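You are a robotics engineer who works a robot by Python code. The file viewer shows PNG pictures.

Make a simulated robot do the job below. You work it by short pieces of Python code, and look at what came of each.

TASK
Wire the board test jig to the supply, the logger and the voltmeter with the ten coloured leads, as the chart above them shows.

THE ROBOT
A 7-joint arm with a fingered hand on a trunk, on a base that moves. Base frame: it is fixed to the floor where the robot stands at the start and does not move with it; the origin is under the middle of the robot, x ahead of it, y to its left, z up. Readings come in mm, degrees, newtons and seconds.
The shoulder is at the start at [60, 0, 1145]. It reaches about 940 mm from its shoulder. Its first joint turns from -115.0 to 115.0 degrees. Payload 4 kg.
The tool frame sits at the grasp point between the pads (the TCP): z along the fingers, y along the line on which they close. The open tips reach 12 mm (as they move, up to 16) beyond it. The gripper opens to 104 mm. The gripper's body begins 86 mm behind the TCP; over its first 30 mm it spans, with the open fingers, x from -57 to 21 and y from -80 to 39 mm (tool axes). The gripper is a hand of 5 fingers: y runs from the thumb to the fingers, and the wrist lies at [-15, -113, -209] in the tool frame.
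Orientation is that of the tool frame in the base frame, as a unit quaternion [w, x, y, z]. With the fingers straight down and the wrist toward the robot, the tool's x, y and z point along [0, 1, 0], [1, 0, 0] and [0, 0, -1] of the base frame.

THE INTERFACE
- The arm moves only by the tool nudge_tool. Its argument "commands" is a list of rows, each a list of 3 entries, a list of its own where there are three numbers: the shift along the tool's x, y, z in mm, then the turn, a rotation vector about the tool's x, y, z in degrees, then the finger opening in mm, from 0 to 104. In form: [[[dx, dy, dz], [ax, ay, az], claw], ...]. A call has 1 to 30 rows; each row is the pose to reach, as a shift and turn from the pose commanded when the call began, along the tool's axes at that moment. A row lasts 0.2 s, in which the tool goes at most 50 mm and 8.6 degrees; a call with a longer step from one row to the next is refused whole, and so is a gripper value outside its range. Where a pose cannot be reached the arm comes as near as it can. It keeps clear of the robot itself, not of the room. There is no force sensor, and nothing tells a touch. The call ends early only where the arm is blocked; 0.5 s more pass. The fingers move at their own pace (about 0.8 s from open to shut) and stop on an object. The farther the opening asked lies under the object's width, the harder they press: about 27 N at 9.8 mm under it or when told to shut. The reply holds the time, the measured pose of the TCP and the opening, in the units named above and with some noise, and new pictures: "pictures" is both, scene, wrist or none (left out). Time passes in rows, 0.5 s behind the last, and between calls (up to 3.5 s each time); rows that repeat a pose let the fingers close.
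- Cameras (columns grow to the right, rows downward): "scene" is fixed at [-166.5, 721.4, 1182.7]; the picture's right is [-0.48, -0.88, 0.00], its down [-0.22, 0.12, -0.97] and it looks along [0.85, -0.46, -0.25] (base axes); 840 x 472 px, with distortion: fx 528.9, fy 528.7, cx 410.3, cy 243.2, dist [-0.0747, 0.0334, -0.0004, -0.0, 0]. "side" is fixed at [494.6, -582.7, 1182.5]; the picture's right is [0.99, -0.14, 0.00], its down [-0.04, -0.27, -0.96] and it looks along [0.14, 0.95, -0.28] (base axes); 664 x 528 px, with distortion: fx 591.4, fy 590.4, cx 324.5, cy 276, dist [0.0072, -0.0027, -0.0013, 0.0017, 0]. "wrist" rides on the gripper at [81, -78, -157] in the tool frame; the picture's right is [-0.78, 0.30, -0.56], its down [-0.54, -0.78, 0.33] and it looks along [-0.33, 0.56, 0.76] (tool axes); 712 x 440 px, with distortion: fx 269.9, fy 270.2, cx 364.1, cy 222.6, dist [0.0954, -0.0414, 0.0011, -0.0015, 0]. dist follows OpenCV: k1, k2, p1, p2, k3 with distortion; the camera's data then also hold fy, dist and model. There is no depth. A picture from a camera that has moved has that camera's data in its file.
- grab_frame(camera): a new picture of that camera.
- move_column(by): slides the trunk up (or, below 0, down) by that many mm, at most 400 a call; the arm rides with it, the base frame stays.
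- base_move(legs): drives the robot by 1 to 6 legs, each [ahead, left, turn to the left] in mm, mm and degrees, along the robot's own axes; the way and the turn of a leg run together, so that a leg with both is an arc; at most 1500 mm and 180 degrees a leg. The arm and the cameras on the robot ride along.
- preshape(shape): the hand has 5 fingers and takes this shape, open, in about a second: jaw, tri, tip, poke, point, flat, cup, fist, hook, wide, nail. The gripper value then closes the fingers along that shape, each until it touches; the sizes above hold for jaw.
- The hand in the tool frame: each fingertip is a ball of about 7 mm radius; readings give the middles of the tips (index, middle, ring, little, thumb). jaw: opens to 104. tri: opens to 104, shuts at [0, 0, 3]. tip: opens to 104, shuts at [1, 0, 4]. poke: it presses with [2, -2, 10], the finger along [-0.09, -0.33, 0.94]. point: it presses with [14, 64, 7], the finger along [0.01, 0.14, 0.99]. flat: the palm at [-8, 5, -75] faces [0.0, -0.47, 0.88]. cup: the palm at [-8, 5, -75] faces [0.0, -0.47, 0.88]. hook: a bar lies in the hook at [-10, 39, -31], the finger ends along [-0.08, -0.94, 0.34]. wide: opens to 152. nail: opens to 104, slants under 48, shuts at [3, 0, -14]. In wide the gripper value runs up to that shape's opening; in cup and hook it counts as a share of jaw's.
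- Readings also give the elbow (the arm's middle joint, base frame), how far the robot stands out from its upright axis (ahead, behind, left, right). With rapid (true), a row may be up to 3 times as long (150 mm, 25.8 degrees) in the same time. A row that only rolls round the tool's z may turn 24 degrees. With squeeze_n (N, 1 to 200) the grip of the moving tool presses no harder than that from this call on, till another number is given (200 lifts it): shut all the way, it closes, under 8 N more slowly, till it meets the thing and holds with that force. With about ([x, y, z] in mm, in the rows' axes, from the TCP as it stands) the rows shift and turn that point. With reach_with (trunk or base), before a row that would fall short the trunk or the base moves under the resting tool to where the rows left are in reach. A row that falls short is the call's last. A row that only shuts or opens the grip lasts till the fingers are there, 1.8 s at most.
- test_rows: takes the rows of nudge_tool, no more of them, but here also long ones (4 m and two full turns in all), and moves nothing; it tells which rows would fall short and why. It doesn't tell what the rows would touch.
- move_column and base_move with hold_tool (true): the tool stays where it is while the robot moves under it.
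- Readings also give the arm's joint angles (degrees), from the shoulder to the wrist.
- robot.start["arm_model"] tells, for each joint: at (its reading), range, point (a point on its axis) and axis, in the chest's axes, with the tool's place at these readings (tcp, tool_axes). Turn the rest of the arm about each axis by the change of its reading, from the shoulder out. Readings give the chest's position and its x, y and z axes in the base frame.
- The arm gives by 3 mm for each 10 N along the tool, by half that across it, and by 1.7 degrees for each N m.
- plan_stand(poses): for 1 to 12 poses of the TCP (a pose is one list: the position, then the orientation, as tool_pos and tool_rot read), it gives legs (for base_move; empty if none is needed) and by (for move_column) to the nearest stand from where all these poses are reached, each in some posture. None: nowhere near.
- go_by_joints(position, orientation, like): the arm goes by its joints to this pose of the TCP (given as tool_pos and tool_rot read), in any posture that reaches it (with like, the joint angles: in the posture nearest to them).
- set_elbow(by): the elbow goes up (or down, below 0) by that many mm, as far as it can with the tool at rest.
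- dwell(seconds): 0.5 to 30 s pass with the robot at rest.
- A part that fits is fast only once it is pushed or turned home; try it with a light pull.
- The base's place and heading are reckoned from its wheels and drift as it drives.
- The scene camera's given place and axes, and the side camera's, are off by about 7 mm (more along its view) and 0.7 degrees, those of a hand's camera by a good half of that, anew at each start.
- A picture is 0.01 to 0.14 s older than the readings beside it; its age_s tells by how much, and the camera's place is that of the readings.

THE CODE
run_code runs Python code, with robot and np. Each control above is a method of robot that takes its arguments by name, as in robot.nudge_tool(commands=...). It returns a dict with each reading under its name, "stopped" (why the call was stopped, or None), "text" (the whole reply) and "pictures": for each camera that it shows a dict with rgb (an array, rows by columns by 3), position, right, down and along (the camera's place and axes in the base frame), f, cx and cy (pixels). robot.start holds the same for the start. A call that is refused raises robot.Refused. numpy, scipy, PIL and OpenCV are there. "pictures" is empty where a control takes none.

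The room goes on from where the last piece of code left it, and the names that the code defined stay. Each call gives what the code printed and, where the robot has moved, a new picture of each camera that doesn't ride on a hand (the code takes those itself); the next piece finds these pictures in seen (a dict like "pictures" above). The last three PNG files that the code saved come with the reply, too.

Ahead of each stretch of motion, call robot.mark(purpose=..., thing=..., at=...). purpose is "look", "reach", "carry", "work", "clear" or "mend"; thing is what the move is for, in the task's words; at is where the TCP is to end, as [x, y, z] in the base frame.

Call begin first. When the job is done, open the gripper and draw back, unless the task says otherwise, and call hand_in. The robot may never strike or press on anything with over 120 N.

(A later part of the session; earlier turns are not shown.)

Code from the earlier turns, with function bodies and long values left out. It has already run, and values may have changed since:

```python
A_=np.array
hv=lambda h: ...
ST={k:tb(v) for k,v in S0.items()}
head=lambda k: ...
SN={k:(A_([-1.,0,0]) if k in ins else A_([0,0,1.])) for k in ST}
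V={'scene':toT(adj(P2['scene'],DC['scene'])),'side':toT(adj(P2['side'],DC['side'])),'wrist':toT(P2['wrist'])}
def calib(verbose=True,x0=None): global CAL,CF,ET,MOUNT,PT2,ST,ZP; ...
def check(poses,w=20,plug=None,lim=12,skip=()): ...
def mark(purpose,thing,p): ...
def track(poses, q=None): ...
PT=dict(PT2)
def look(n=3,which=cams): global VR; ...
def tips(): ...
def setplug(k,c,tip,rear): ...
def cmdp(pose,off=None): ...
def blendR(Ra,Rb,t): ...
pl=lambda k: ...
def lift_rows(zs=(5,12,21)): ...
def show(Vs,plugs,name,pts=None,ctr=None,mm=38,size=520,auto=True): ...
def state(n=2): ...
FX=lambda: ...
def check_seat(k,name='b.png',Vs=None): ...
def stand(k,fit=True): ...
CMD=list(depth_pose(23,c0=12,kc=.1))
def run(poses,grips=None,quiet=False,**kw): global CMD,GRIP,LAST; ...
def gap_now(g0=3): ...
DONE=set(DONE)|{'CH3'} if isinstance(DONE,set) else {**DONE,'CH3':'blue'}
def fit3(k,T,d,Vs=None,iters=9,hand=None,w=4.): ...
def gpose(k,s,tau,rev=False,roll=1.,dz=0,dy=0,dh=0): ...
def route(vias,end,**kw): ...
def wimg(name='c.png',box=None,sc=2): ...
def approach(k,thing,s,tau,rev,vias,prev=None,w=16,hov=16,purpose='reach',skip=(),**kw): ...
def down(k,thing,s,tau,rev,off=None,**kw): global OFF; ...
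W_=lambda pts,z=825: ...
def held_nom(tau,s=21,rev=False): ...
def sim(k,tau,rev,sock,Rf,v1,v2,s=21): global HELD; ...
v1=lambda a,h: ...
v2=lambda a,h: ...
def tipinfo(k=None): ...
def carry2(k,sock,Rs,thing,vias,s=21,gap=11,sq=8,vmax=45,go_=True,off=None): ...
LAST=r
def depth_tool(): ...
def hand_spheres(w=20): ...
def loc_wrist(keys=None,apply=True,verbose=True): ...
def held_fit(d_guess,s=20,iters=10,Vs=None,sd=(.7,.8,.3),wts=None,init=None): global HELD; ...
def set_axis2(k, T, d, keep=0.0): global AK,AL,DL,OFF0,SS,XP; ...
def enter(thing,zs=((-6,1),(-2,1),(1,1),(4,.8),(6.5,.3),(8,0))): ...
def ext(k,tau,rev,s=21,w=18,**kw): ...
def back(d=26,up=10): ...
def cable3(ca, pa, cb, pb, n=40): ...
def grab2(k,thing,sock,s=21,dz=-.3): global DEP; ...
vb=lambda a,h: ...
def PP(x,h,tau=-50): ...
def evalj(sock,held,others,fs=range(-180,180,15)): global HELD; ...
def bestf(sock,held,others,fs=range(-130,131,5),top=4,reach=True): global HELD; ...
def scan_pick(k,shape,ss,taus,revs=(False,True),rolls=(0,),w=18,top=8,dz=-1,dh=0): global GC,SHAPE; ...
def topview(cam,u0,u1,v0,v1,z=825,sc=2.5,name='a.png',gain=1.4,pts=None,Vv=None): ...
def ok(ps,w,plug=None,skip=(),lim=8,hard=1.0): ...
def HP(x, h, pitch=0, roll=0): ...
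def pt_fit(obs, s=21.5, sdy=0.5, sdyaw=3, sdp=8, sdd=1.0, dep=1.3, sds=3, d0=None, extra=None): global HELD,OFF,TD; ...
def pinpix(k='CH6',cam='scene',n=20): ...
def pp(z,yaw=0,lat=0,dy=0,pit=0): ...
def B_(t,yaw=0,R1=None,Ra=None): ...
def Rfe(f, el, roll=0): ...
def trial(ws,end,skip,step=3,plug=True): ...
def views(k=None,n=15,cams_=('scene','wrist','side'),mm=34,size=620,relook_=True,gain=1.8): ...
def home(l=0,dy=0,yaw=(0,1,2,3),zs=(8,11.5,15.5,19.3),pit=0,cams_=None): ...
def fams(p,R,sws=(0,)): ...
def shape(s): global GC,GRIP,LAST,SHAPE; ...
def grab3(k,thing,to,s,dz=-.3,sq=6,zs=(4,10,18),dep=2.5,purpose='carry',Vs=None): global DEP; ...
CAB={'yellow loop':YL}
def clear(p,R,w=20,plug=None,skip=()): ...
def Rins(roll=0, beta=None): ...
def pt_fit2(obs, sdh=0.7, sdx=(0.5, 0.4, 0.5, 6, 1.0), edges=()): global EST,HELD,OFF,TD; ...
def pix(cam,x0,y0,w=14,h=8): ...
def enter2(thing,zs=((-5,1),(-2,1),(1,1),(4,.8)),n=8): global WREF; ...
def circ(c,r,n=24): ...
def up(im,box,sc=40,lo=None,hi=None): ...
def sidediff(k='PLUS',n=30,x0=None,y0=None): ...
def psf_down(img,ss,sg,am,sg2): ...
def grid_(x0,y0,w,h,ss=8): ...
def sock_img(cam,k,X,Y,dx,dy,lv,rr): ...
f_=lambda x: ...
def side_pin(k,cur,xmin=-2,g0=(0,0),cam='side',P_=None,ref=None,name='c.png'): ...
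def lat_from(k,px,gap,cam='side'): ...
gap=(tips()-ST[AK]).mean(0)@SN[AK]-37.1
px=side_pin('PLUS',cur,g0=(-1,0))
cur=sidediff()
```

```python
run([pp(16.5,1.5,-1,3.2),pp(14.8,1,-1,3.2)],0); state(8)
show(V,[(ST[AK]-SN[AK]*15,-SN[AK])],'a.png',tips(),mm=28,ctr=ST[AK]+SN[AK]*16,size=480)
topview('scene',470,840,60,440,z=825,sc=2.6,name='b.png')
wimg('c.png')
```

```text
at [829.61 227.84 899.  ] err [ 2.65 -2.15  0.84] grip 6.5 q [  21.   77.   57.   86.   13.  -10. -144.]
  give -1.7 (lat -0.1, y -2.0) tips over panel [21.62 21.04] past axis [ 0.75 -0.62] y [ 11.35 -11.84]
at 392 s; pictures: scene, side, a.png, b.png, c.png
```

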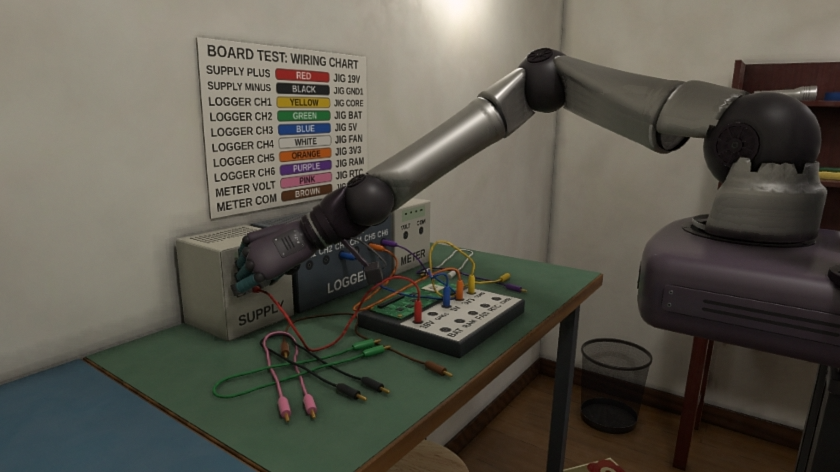

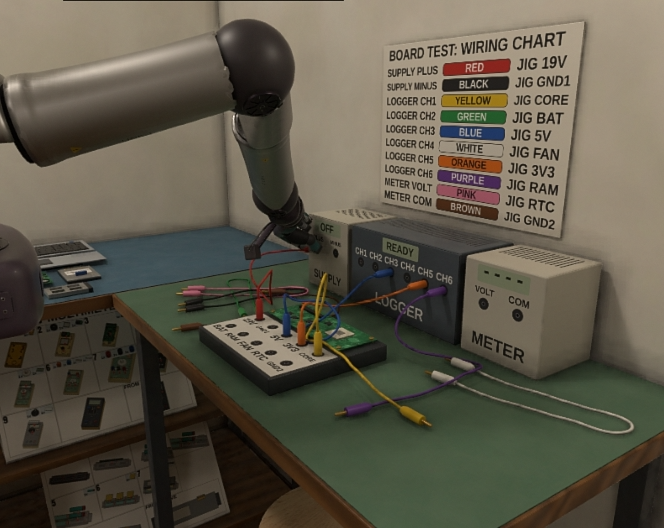

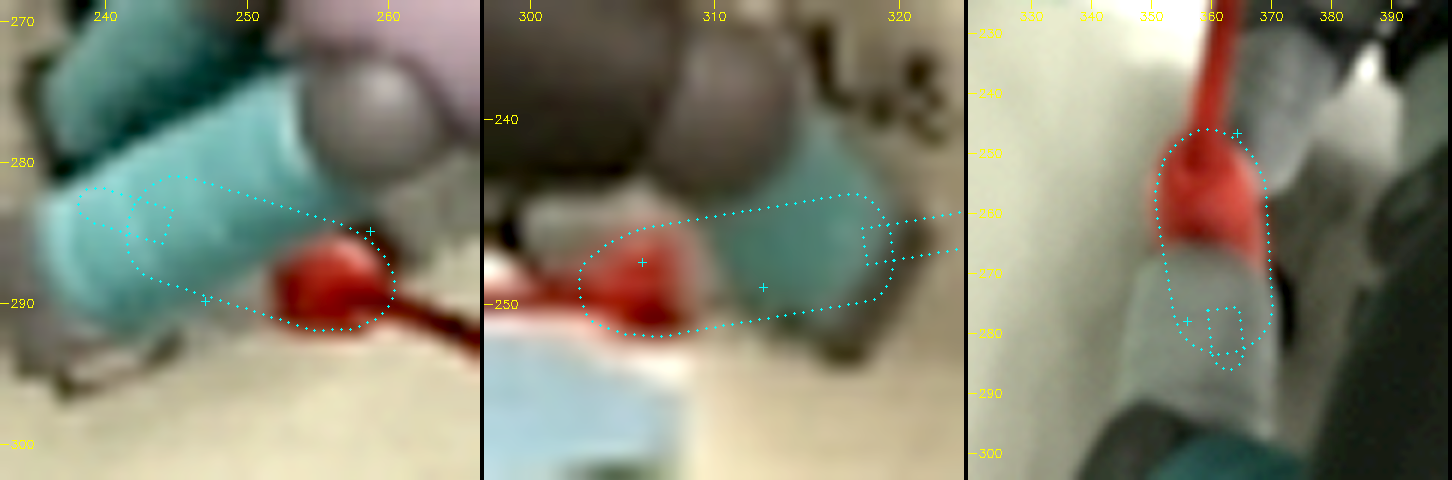

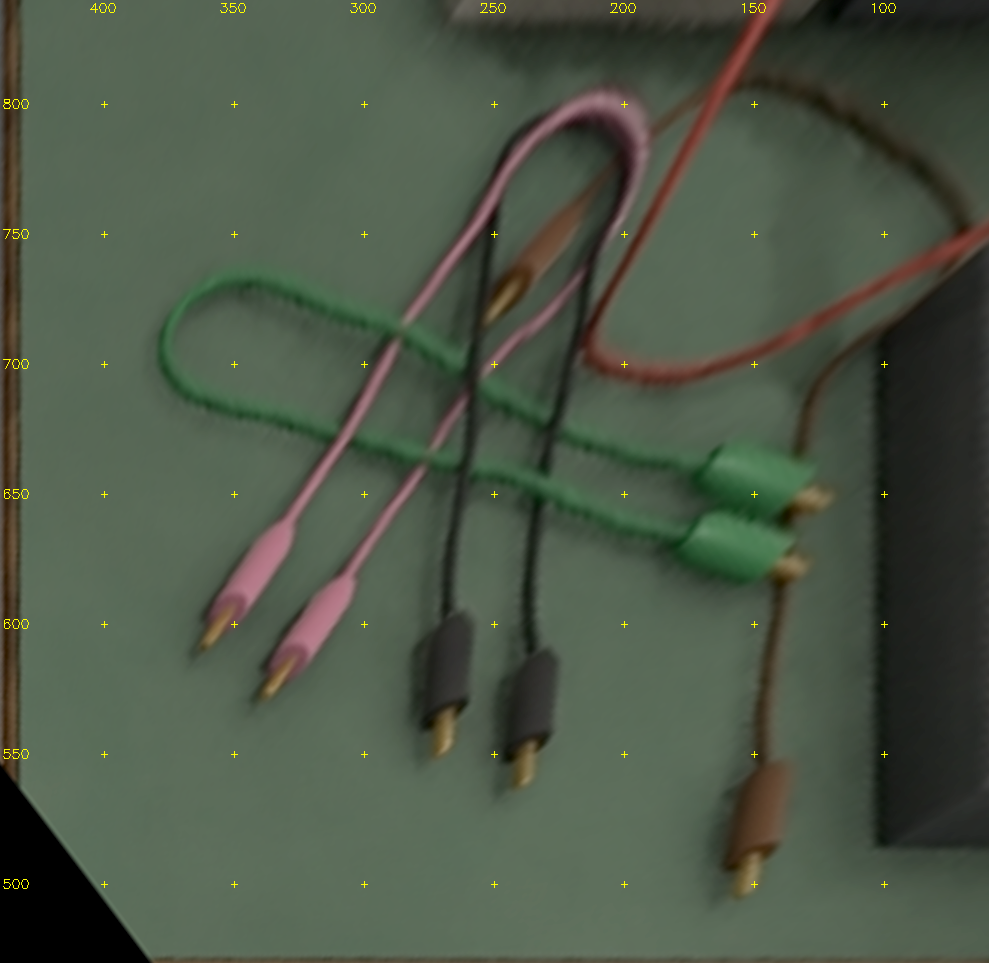

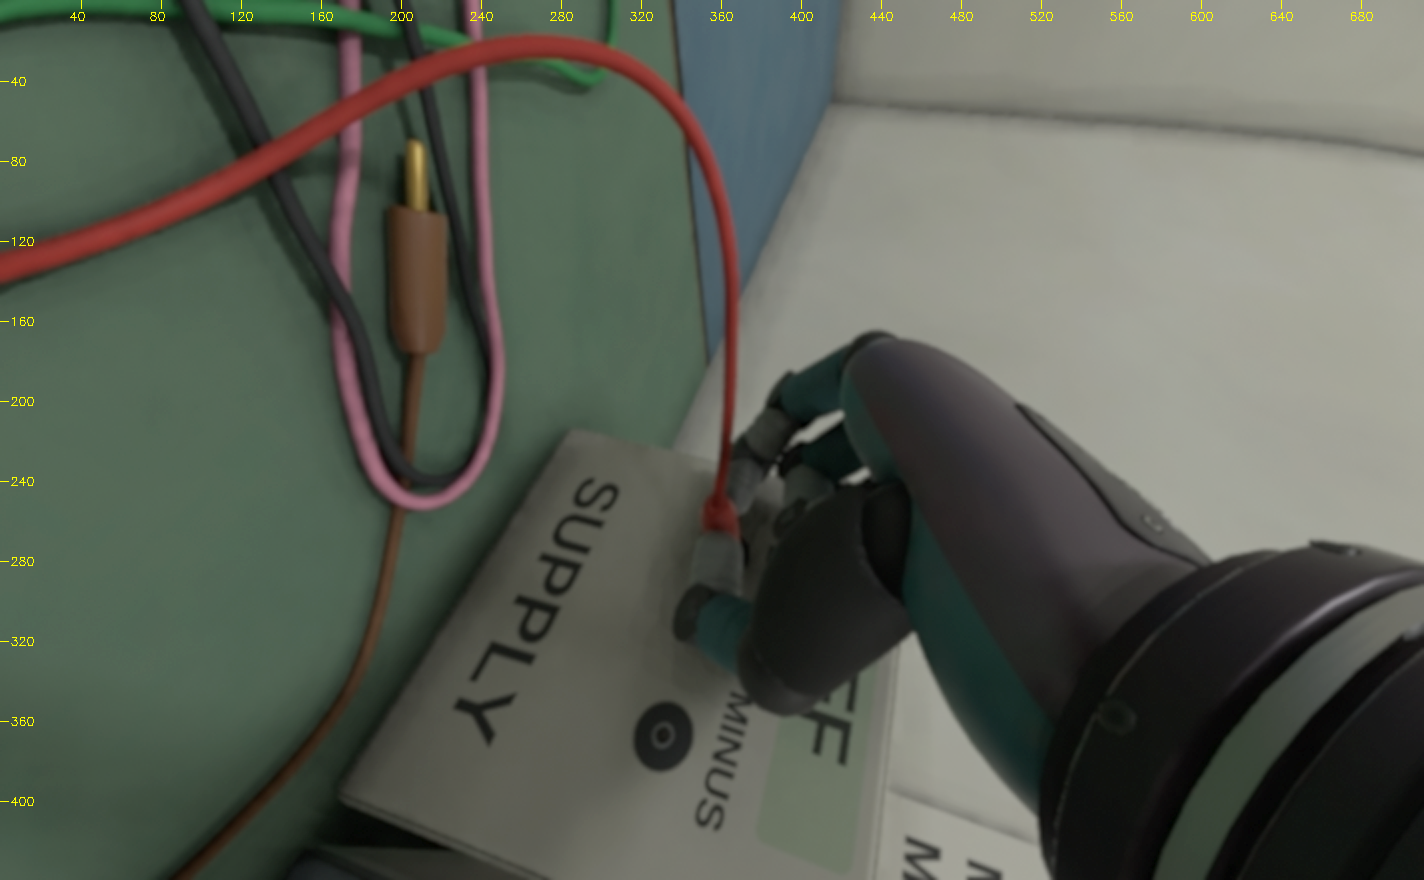

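```python
DONE['PLUS']='red'
print(list(PT.keys())); 
for k in ['black1','black2','pink1','pink2','green1','green2','brown1','brown2']:
    print(k,PT[k][0],head(k).round())
look(8)
for k in ['black1','black2']: fit3(k,*pl(k),Vs=FX(),w=2)
show(FX(),[pl('black1'),pl('black2')],'a.png',mm=55,size=600)
print(CAB.keys())
```

```text
['white1', 'white2', 'yellow1', 'purple1', 'pink1', 'pink2', 'black1', 'black2', 'green1', 'green2', 'brown2', 'brown1']
black1 [547.   269.85 826.61] -180.0
black2 [535.87 240.97 826.61] 175.0
pink1 [590.58 362.63 826.61] 147.0
pink2 [571.87 339.52 826.61] 145.0
green1 [643.98 123.89 826.61] -109.0
green2 [616.2  131.92 826.61] -109.0
brown1 [720.06 255.71 827.84] 133.0
brown2 [503.   168.   826.61] 127.0
black1 [548.07 270.58 825.85] [597.27 277.17 831.83] head -172.4 pitch -6.9 0.02
black2 [536.37 240.44 826.39] [586.12 235.76 824.85] head 174.6 pitch 1.8 0.01
dict_keys(['yellow loop'])
at 392 s; pictures: a.png
```

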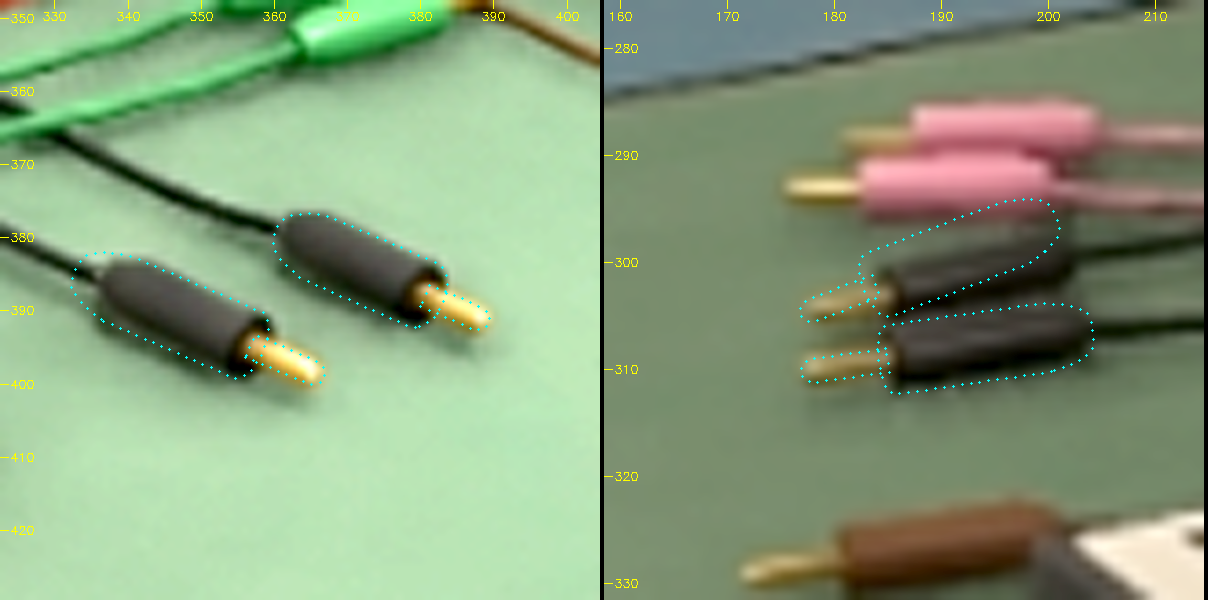

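```python
setplug('black1','scene',(366.3,399),(335.3,385.6)); fit3('black1',*pl('black1'),Vs=FX(),w=.7)
setplug('brown2','scene',(452,374.5),(425,363))
show(FX(),[pl('black1'),pl('black2'),pl('brown2')],'a.png',mm=85,size=600)
scan_pick('black1','nail',(22,25,27),(15,22,30),revs=(False,),rolls=(0,-4,4,-8,8),top=14)
```

```text
black1 [549.61 271.7  826.61] len 53.5 head 178.9
black1 [548.48 271.07 826.17] [598.42 272.2  828.39] head -178.7 pitch -2.5 0.0
brown2 [494.47 154.7  826.61] len 48.8 head 172.8
nail s 27 rev False tau 22 roll 4 clear -0.6 margin 40 [ -17.   67.    0.   79.   56.   59. -108.] [(('black2', 'thumb'), (-0.6, 0)), (('pink2', 'mid'), (-0.4, 0)), (('pink2', 'index'), (4.6, 0))]
nail s 27 rev False tau 15 roll 0 clear -0.8 margin 40 [ -19.   63.    0.   84.   56.   50. -111.] [(('pink2', 'mid'), (-0.8, 0)), (('black2', 'thumb'), (0.4, 0)), (('pink2', 'index'), (3.3, 0))]
nail s 25 rev False tau 15 roll 0 clear -0.9 margin 40 [ -19.   63.    0.   85.   56.   50. -111.] [(('black2', 'thumb'), (-0.9, 0)), (('pink2', 'mid'), (-0.1, 0)), (('pink2', 'index'), (4.1, 0))]
nail s 22 rev False tau 15 roll -4 clear -1.1 margin 40 [ -21.   62.   -0.   85.   52.   48. -106.] [(('black2', 'thumb'), (-1.1, 0)), (('pink2', 'mid'), (-1.0, 0)), (('pink2', 'index'), (3.2, 0))]
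nail s 27 rev False tau 30 roll 8 clear -1.1 margin 40 [ -16.   72.    0.   72.   55.   69. -104.] [(('black2', 'thumb'), (-1.1, 0)), (('pink2', 'mid'), (-0.4, 0)), (('table', 'lit'), (3.2, 0))]
nail s 27 rev False tau 15 roll 4 clear -1.3 margin 40 [ -18.   64.    0.   84.   60.   52. -116.] [(('black2', 'thumb'), (-1.3, 0)), (('pink2', 'mid'), (1.6, 0)), (('pink2', 'index'), (5.2, 0))]
nail s 27 rev False tau 22 roll 8 clear -1.9 margin 40 [ -16.   68.    0.   79.   59.   61. -112.] [(('black2', 'thumb'), (-1.9, 0)), (('pink2', 'mid'), (1.9, 0)), (('pink2', 'index'), (6.4, 0))]
nail s 25 rev False tau 22 roll 0 clear -2.0 margin 40 [ -18.   66.    0.   79.   52.   57. -103.] [(('pink2', 'mid'), (-2.0, 0)), (('black2', 'thumb'), (-0.6, 0)), (('pink2', 'index'), (3.2, 0))]
nail s 25 rev False tau 30 roll 4 clear -2.0 margin 40 [ -17.   71.    0.   72.   53.   67. -100.] [(('pink2', 'mid'), (-2.0, 0)), (('black2', 'thumb'), (-1.6, 0)), (('table', 'lit'), (2.0, 0))]
nail s 25 rev False tau 22 roll 4 clear -2.2 margin 40 [ -17.   67.   -0.   79.   56.   59. -108.] [(('black2', 'thumb'), (-2.2, 0)), (('pink2', 'mid'), (0.2, 0)), (('pink2', 'index'), (5.4, 0))]
nail s 25 rev False tau 15 roll -4 clear -2.3 margin 40 [ -21.   62.    0.   84.   51.   48. -105.] [(('pink2', 'mid'), (-2.3, 0)), (('black2', 'thumb'), (0.6, 0)), (('pink2', 'index'), (2.0, 0))]
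nail s 22 rev False tau 22 roll -4 clear -2.6 margin 40 [-20.  65.   0.  79.  48.  55. -99.] [(('pink2', 'mid'), (-2.6, 0)), (('black2', 'thumb'), (-1.1, 0)), (('pink2', 'index'), (2.1, 0))]
nail s 27 rev False tau 15 roll 8 clear -2.6 margin 40 [ -16.   65.    0.   85.   64.   55. -121.] [(('black2', 'thumb'), (-2.6, 0)), (('pink2', 'mid'), (4.0, 0)), (('pink2', 'index'), (7.1, 0))]
nail s 22 rev False tau 15 roll -8 clear -2.7 margin 40 [ -22.   61.    0.   84.   47.   47. -100.] [(('pink2', 'mid'), (-2.7, 0)), (('black2', 'thumb'), (0.7, 0)), (('pink2', 'index'), (0.9, 0))]
at 392 s; pictures: a.png
```

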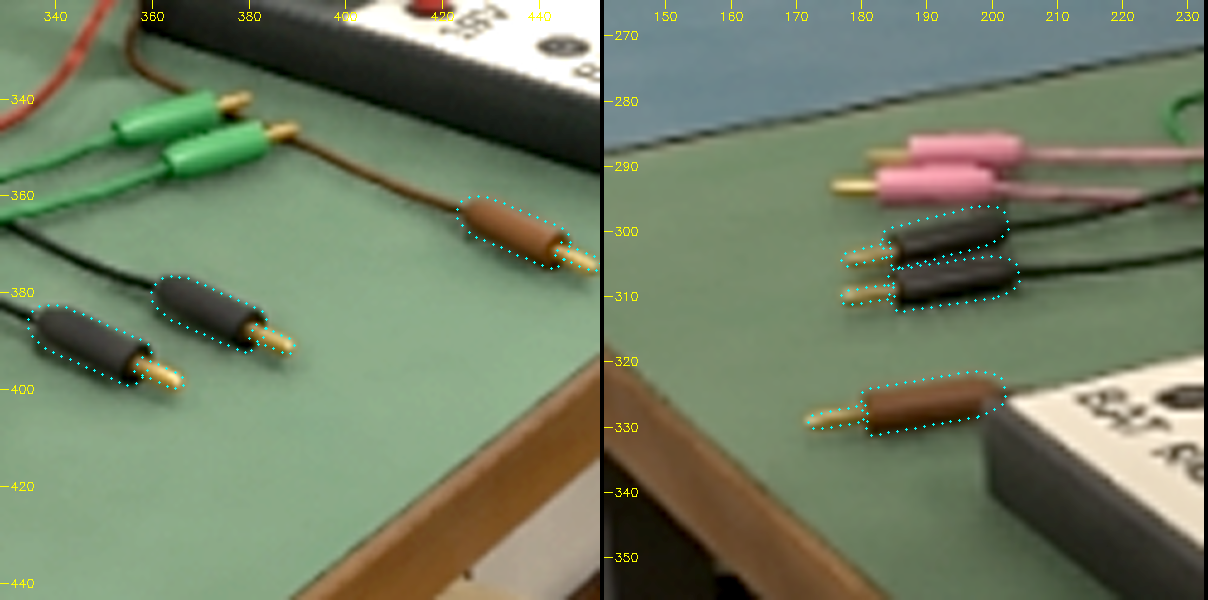

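```python
setplug('black1','scene',(366.3,399),(336.3,386.0)); 
gp=gpose('black1',26,20,False,roll=2,dz=-1); print(check([gp],18,None,10,skip=('black1',)))
hp=cmdp((gp[0]+[0,0,16],gp[1]),A_([.2,-.5,-.5]))
vs=lambda c,h:[(back(28,10),0),(back(55,55),.15),(A_([680,255,960.]),.65),(h+[4,0,45],.97)]
ps=route(vs(CMD[0],hp[0]),hp,v0=8,acc=10,v1=5); ok(ps[1:],18,skip=('black1','PLUS')); Q=track(ps); print(Q[::2].round(),Q[-1].round())
H=held_nom(20,26)
bestf('MINUS',H,[],fs=range(-30,91,15),top=9)
```

```text
black1 [548.74 271.72 826.61] len 51.8 head 178.8
{('black2', 'thumb'): (-1.7, 0), ('pink2', 'mid'): (-0.3, 0), ('table', 'thumb'): (0.2, 0), ('table', 'index'): (0.6, 0), ('pink2', 'index'): (4.1, 0), ('table', 'ring'): (7.2, 0), ('table', 'mid'): (9.0, 0), ('pink2', 'ring'): (9.9, 0)}
14 {} reach ok
[[  21.   75.   55.   88.    9.  -10. -138.]
 [  21.   66.   54.   93.   19.   -8. -138.]
 [   8.   47.   34.   92.   45.   13. -135.]
 [  -1.   44.   22.   90.   41.   28. -116.]
 [  -5.   46.   17.   87.   39.   40. -104.]
 [  -8.   53.   15.   87.   41.   47.  -99.]
 [  -9.   60.   14.   85.   43.   49. -100.]
 [ -10.   63.   13.   84.   43.   49. -101.]] [ -10.   63.   13.   84.   43.   49. -101.]
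MINUS 30 clear 18.4 margin 40 [-25.  58. -12.  70.  -5.  40. 125.] [(('instr', 'index'), (18.4, 2)), (('instr', 'thumb'), (18.5, 2))]
MINUS 45 clear 18.4 margin 40 [-13.  56.  -0.  75.   4.  32. 113.] [(('instr', 'index'), (18.4, 2)), (('instr', 'thumb'), (18.5, 2))]
MINUS 60 clear 18.4 margin 40 [-8. 57.  0. 77. 36. 32. 85.] [(('instr', 'index'), (18.4, 2)), (('instr', 'thumb'), (18.5, 2))]
MINUS 75 clear 18.4 margin 40 [-3. 60.  0. 77. 61. 39. 62.] [(('instr', 'index'), (18.4, 2)), (('instr', 'thumb'), (18.5, 2))]
MINUS 15 clear 16.7 margin 39 [-35.  64. -22.  65. -10.  49. 131.] [(('PLUS', 'thumb'), (16.7, 2)), (('instr', 'index'), (18.4, 2))]
MINUS 0 clear 10.5 margin 39 [-23.  68.  11.  57. 124. -71. -29.] [(('PLUS', 'thumb'), (10.5, 2)), (('instr', 'index'), (18.4, 2))]
MINUS -15 clear 2.5 margin 38 [-49.  83. -50.  48.  -4.  71. 129.] [(('PLUS', 'thumb'), (2.5, 2)), (('instr', 'index'), (18.4, 2))]
MINUS -30 clear -5.9 margin 29 [-47.  90. -48.  36. -16.  83. 131.] [(('PLUS', 'thumb'), (-5.9, 2)), (('instr', 'index'), (18.4, 2))]
MINUS 90 clear -7.2 margin 40 [ 1. 66. -0. 75. 77. 51. 51.] [(('instr', 'cam'), (-7.2, 2)), (('instr', 'index'), (18.4, 2))]
at 392 s; pictures: scene, side
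```

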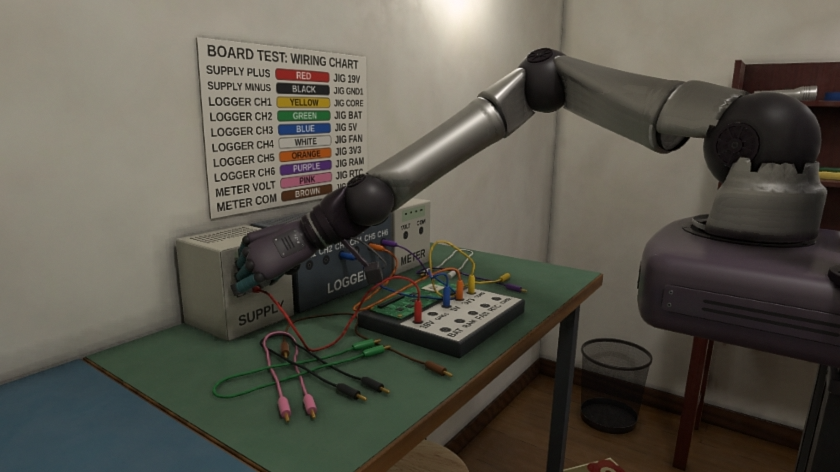

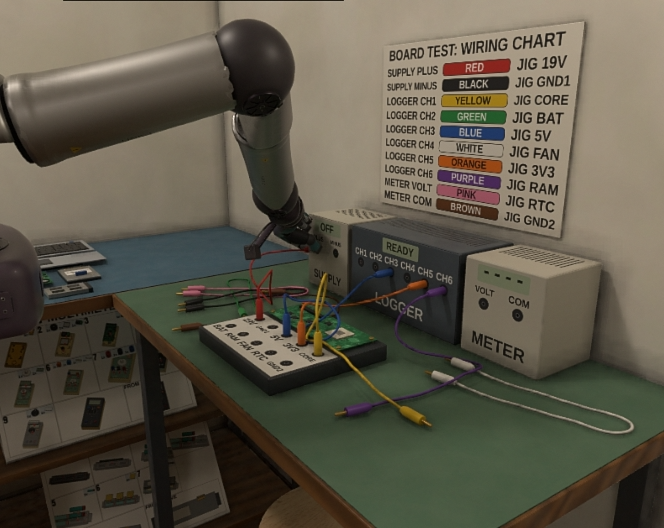

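```python
approach('black1','black lead plug',26,20,False,vs,prev='red lead plug in PLUS',w=18,hov=18,skip=('PLUS',),roll=2,dz=-1)
check_seat('PLUS'); wimg('c.png')
```

```text
14 {} reach ok
at [586.04 272.21 830.7 ] err [-1.27  0.27 -0.71] grip 19.1 q [ -5.  64.  20.  84.  36.  46. -96.]
loc: none
est-cmd [-1.37  0.96 -0.45]
black1 [549.76 271.52 826.33] [599.72 270.36 827.97] head 178.7 pitch -1.9 0.0
moved [ 1.02 -0.19 -0.28]
  gap 0.9 dir [ 1.   -0.05  0.01] step 0.00 [0.29 0.18 0.1  0.34 0.26]
at 397 s; pictures: scene, side, a.png, b.png, c.png
```

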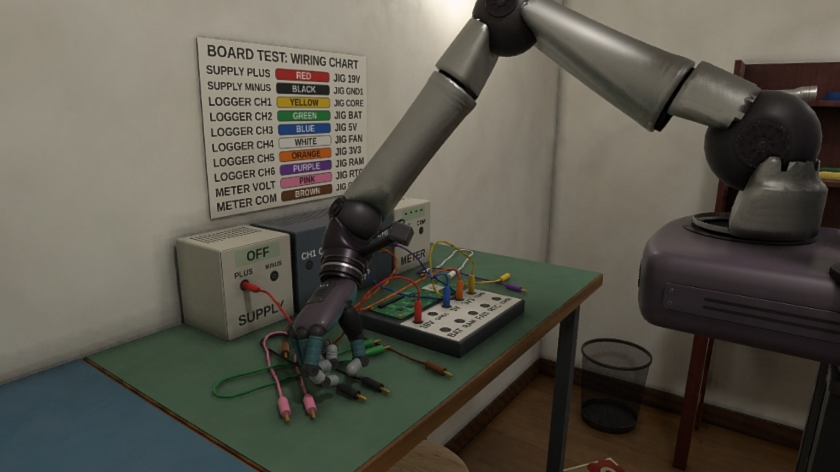

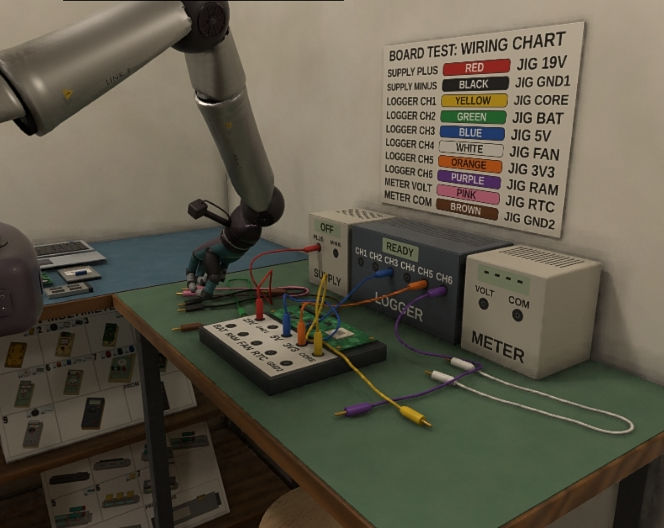

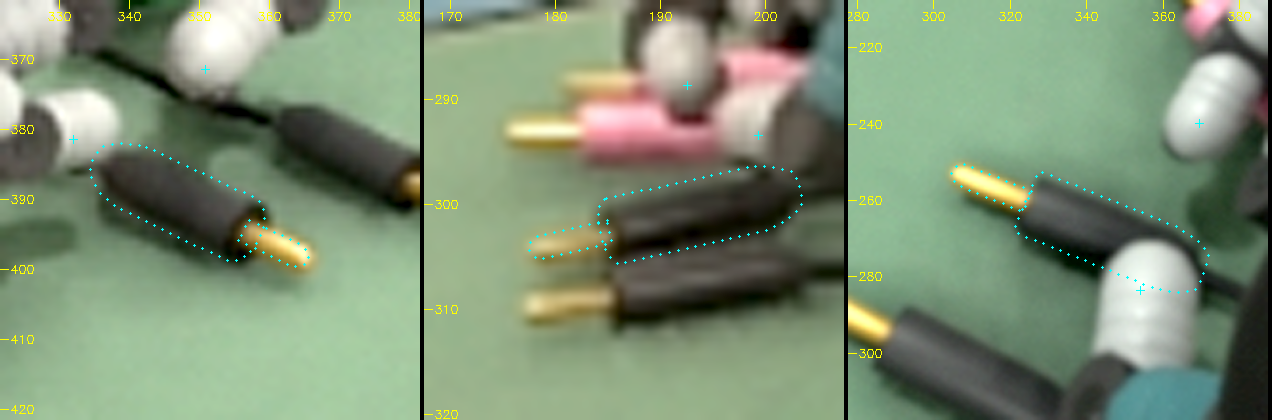

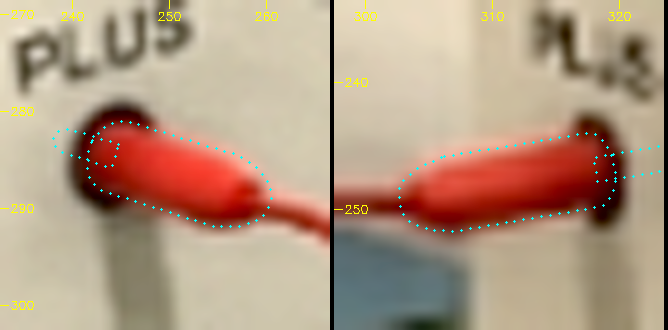

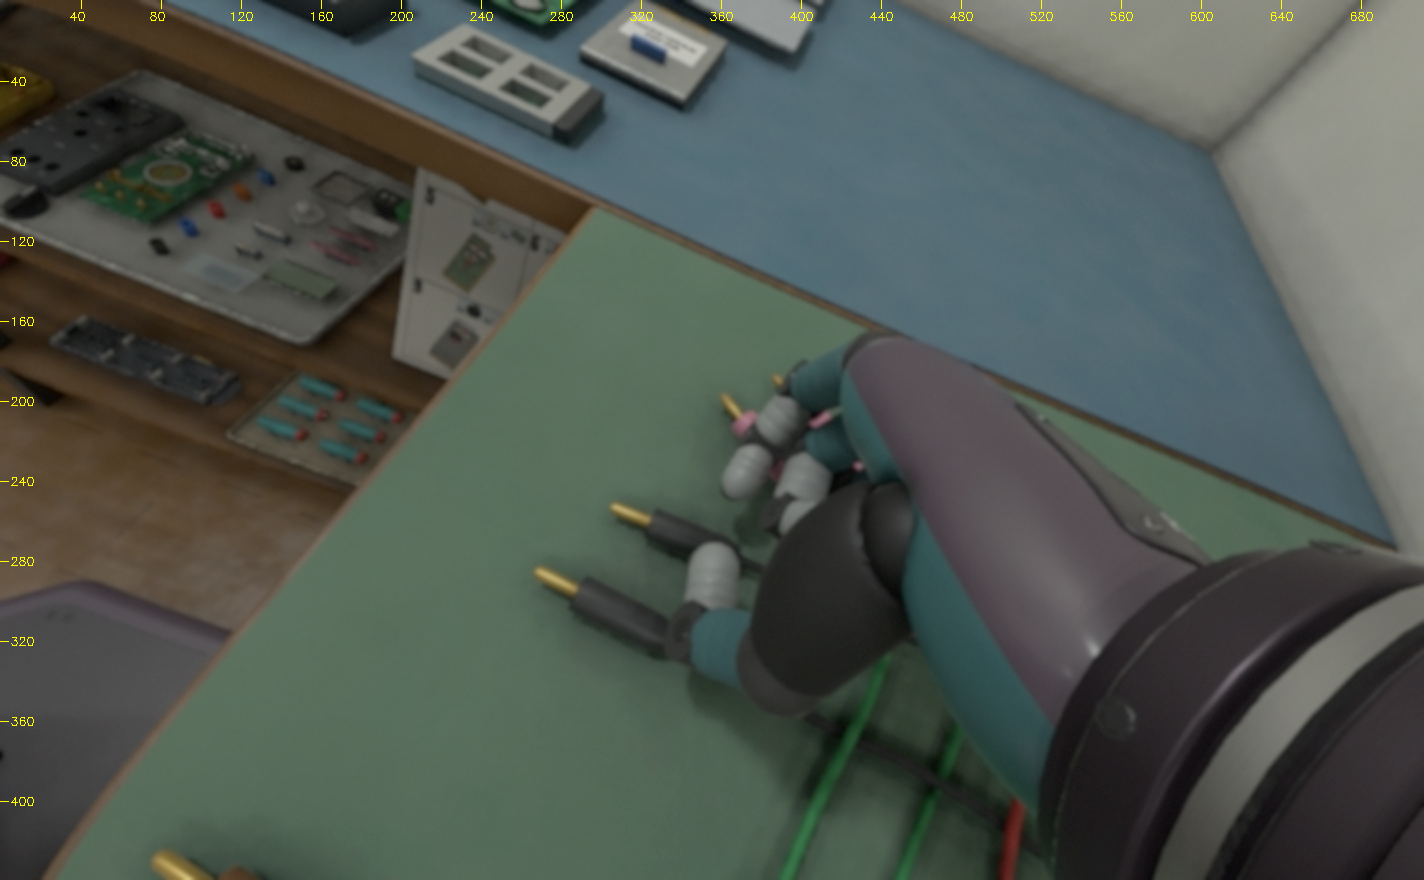

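```python
T,R_=PT['black1']; T=T.copy(); R_=R_.copy(); T[2]=R_[2]=ZP; T[0]-=.4; R_[0]-=.4; PT['black1']=(T,R_)
down('black1','black lead plug',26,20,False,roll=2,dz=-1)
show(V,[pl('black1')],'a.png',tips(),mm=45,size=480)
```

```text
loc: none
  give [ 1.53 -0.34  2.67] tips z [829.88 829.62] lateral [ 16.78 -17.43] s [27.49 27.37] span 34.2 [  2.6  17.1 -13.6   3.1 -17.1 -14.5]
at 398 s; pictures: scene, side, a.png
```

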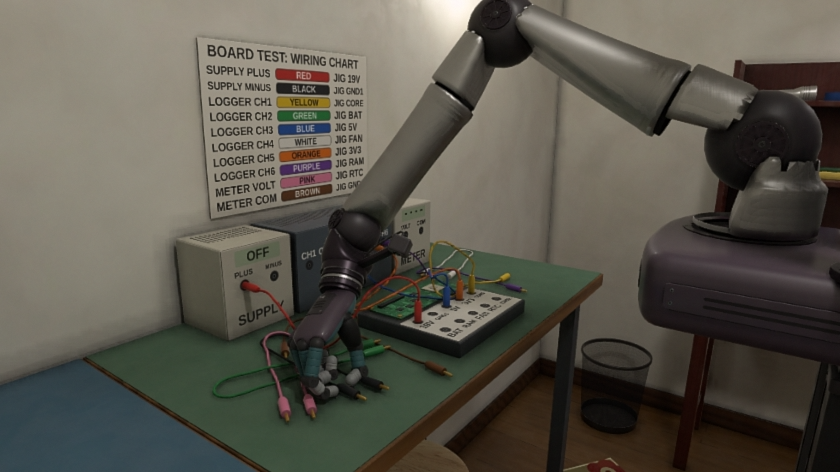

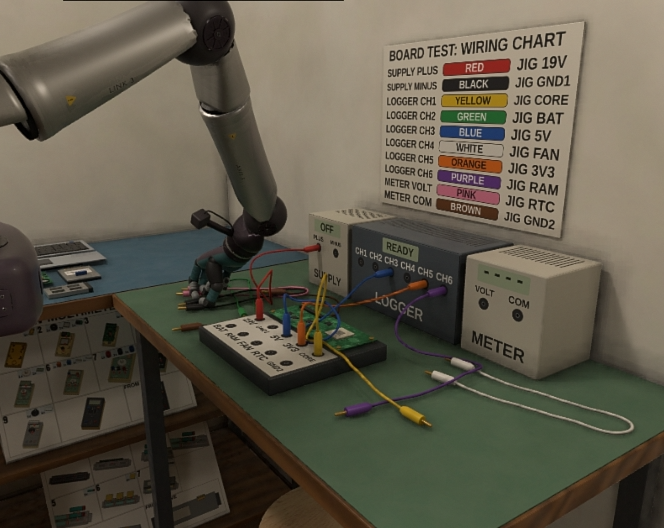

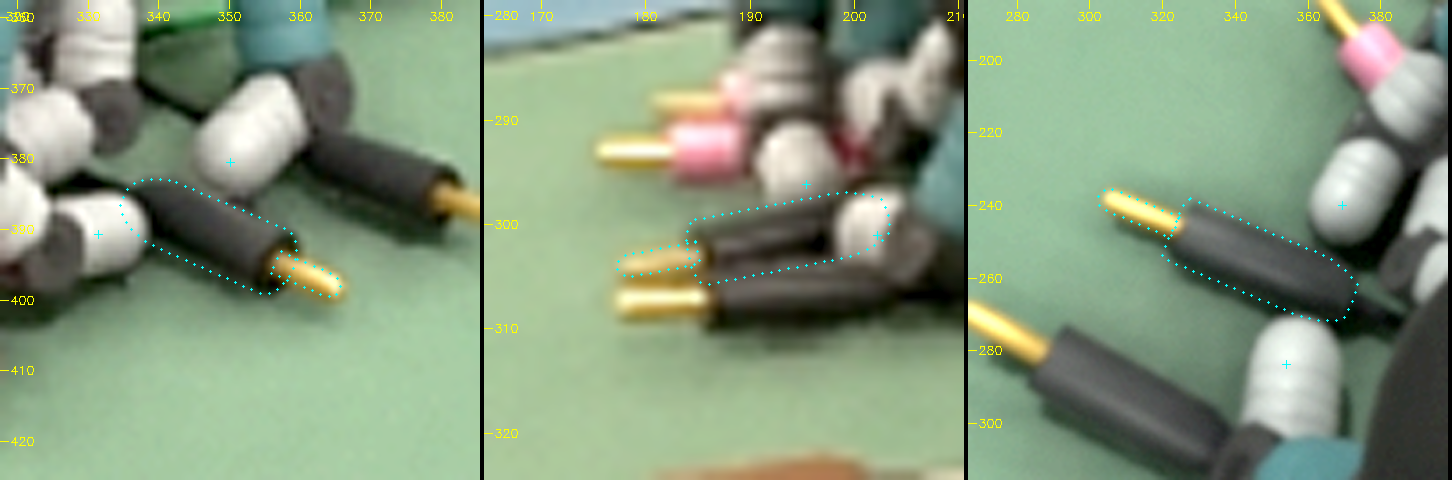

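```python
c0,R0=CMD; fw=hv(head('black1')); lf=A_([0,1.,0])
g=cmdp(gpose('black1',22,20,False,roll=5,dz=-1))
P_=lambda df,dy,dz:(c0+fw*df+lf*dy+[0,0,dz],R0)
ps=[P_(4,3,9),P_(12,12,11),P_(13,12,6),P_(13,1,5.5),P_(13,-11,5.5),(g[0]+[-3,-4,4.5],g[1]),(g[0]+[0,0,2],g[1]),g]; gr=[28,52,53,53,53,40,20,18]
mark('reach','black lead plug (twin nudged aside on the way)',g[0])
run(ps,gr); stand('black1'); T0=PT['black1'][0]
show(V,[pl('black1')],'a.png',tips(),mm=55,size=480)
```

```text
at [584.9  270.32 816.  ] err [-0.62 -0.72  2.6 ] grip 21.1 q [  -2.   67.   22.   84.   37.   45. -101.]
loc: none
  give [ 0.9  -1.41  2.84] tips z [830.89 829.26] lateral [ 15.74 -20.86] s [22.84 22.22] span 36.6 [  2.6  17.1 -13.6   3.8 -19.5 -14.8]
at 402 s; pictures: scene, side, a.png
```

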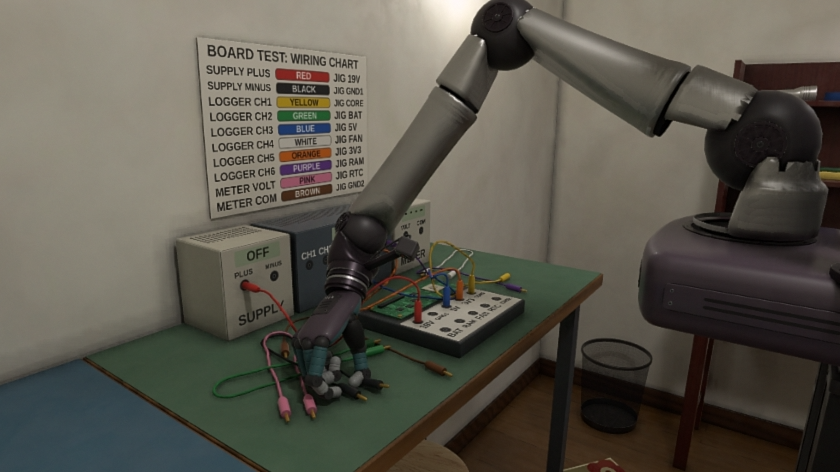

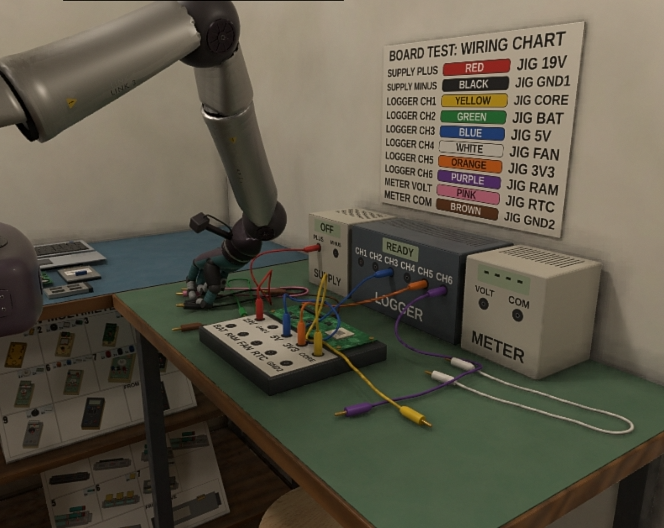

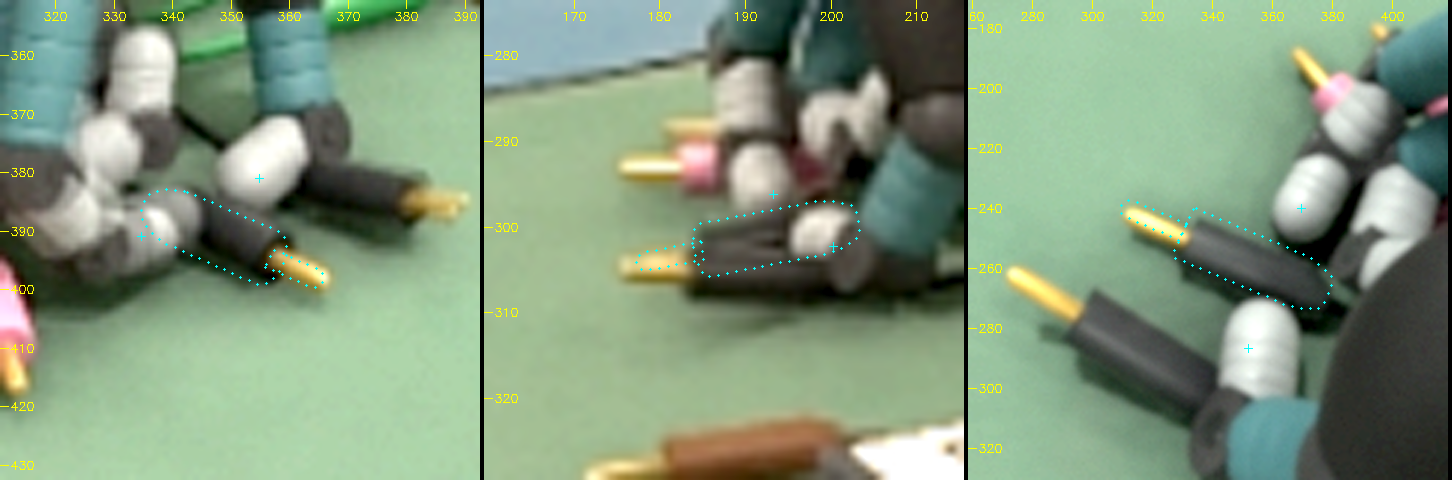

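```python
look(6); print(tips(), A_(LAST['fingertips'])); print(EST[0]-CMD[0])
show(V,[pl('black1'),pl('black2')],'a.png',tips(),mm=60,size=620)
```

```text
[[587.56 286.38 830.89]
 [586.09 249.81 829.26]] [[  2.6  17.1 -13.6]
 [ -8.4  -4.5 -47.1]
 [-24.8  -7.1 -55. ]
 [-35.8  -7.6 -61.8]
 [  3.8 -19.5 -14.8]]
[-0.47 -0.46  2.39]
at 402 s; pictures: a.png
```

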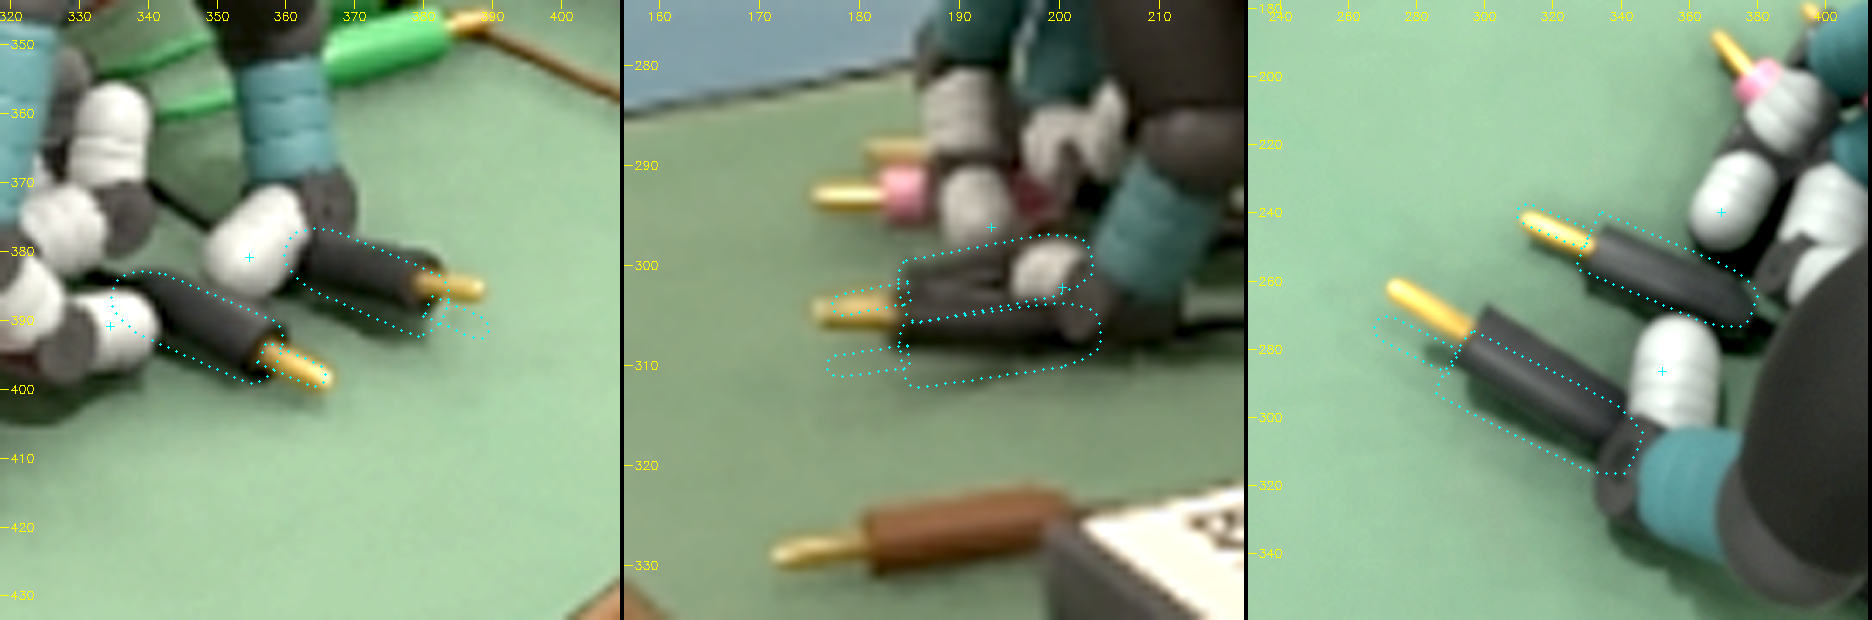

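```python
T,R_=PT['black1']; PT['black1']=(T+[-.6,-.8,0],R_+[-.6,-.6,0])
kw=dict(roll=1,dz=-1,dh=15)
g=cmdp(gpose('black1',24.5,20,False,**kw)); print(check([gpose('black1',24.5,20,False,**kw)],18,None,10,skip=('black1',)))
mark('reach','black lead plug',g[0])
ps=[(CMD[0]+[0,0,8],blendR(CMD[1],g[1],.15)),((CMD[0]+g[0])/2+[0,0,9],blendR(CMD[1],g[1],.6)),(g[0]+[0,0,7],g[1]),(g[0]+[0,0,3],g[1]),g]
run(ps,18); look(1); stand('black1')
show(V,[pl('black1')],'a.png',tips(),mm=55,size=520)
```

```text
{('pink2', 'ring'): (-0.5, 0), ('table', 'index'): (0.3, 0), ('table', 'thumb'): (0.5, 0), ('pink2', 'mid'): (2.2, 0), ('black2', 'thumb'): (4.0, 0), ('table', 'ring'): (6.8, 0), ('table', 'mid'): (8.4, 0), ('pink2', 'index'): (9.0, 0)}
at [588.23 268.25 813.8 ] err [ 0.83 -0.47  0.45] grip 18.5 q [ -9.  69.  18.  74.  27.  57. -99.]
loc: none
  give [ 2.1  -1.22  1.24] tips z [827.66 828.52] lateral [ 15.12 -17.  ] s [21.62 31.65] span 33.7 [  3.   17.  -13.    2.2 -16.6 -14.8]
at 403 s; pictures: scene, side, a.png
```

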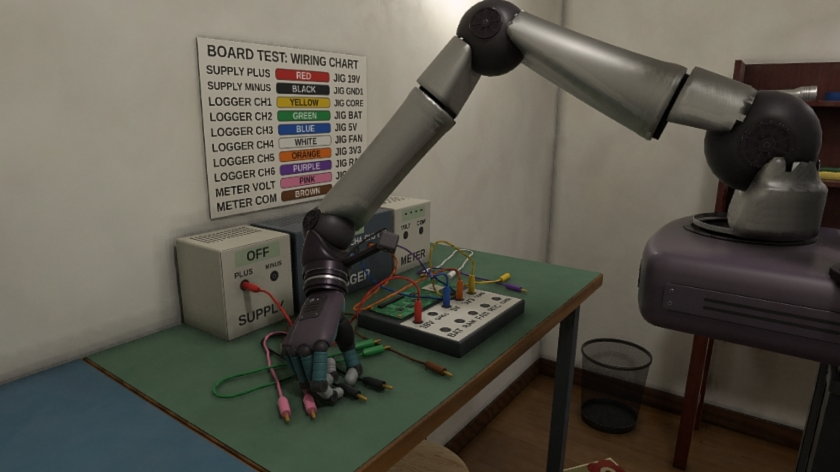

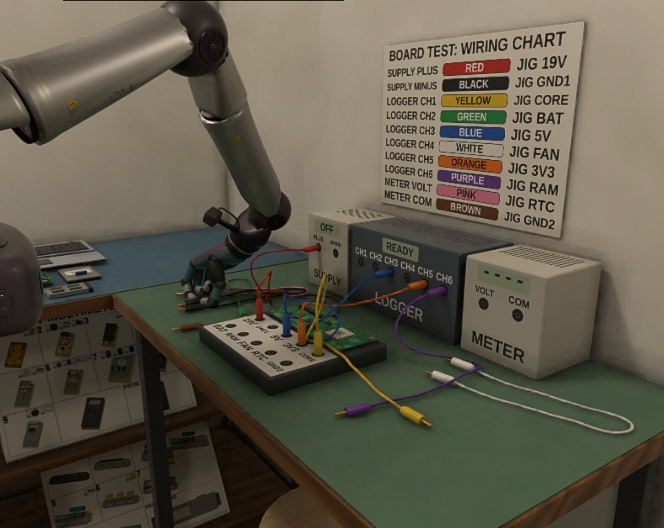

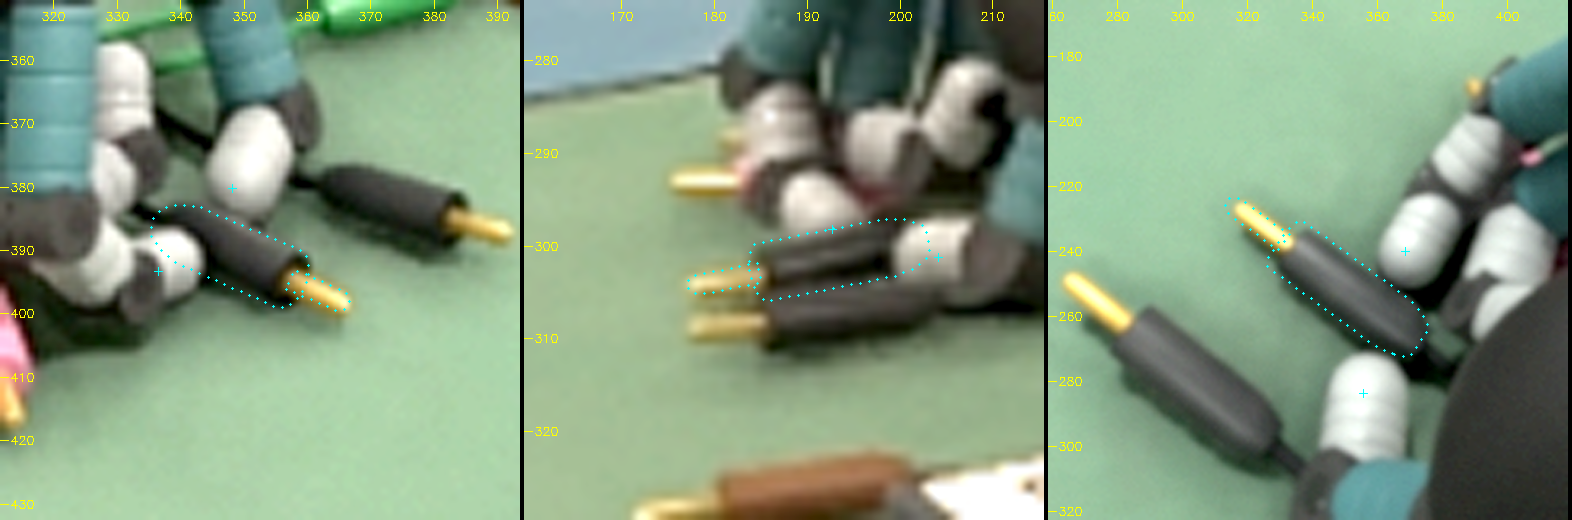

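```python
c=(CMD[0]+[-3.6,.4,0],CMD[1])
run([c,(c[0]+[0,0,-.3],c[1])],[18,0],squeeze_n=6,quiet=True)
mark('carry','black lead plug to MINUS',ST['MINUS']+SN['MINUS']*21); DEP=1.5
r=run(lift_rows((4,10,18,25)),0,quiet=True); look(1); look(5); ft=tips(); print('span %.1f grip %.1f'%(np.linalg.norm(ft[0]-ft[1]),r['grip_width']))
wimg('c.png',(280,190,440,330),7)
T,d=held_fit(hv(188),s=22,sd=(1,2.5,.5),iters=12); show(V,[(T,d)],'a.png',tips(),mm=38,size=500)
```

```text
span 22.5 grip 6.6
dir [-0.98 -0.17 -0.04] pitch 22.2 yaw 4.1 step 0.00 [0.05 0.09 0.13 0.12 0.14] s [20.66 24.08] past axis [-0.62 -2.36] y [  7.31 -14.99]
at 406 s; pictures: scene, side, c.png, a.png
```

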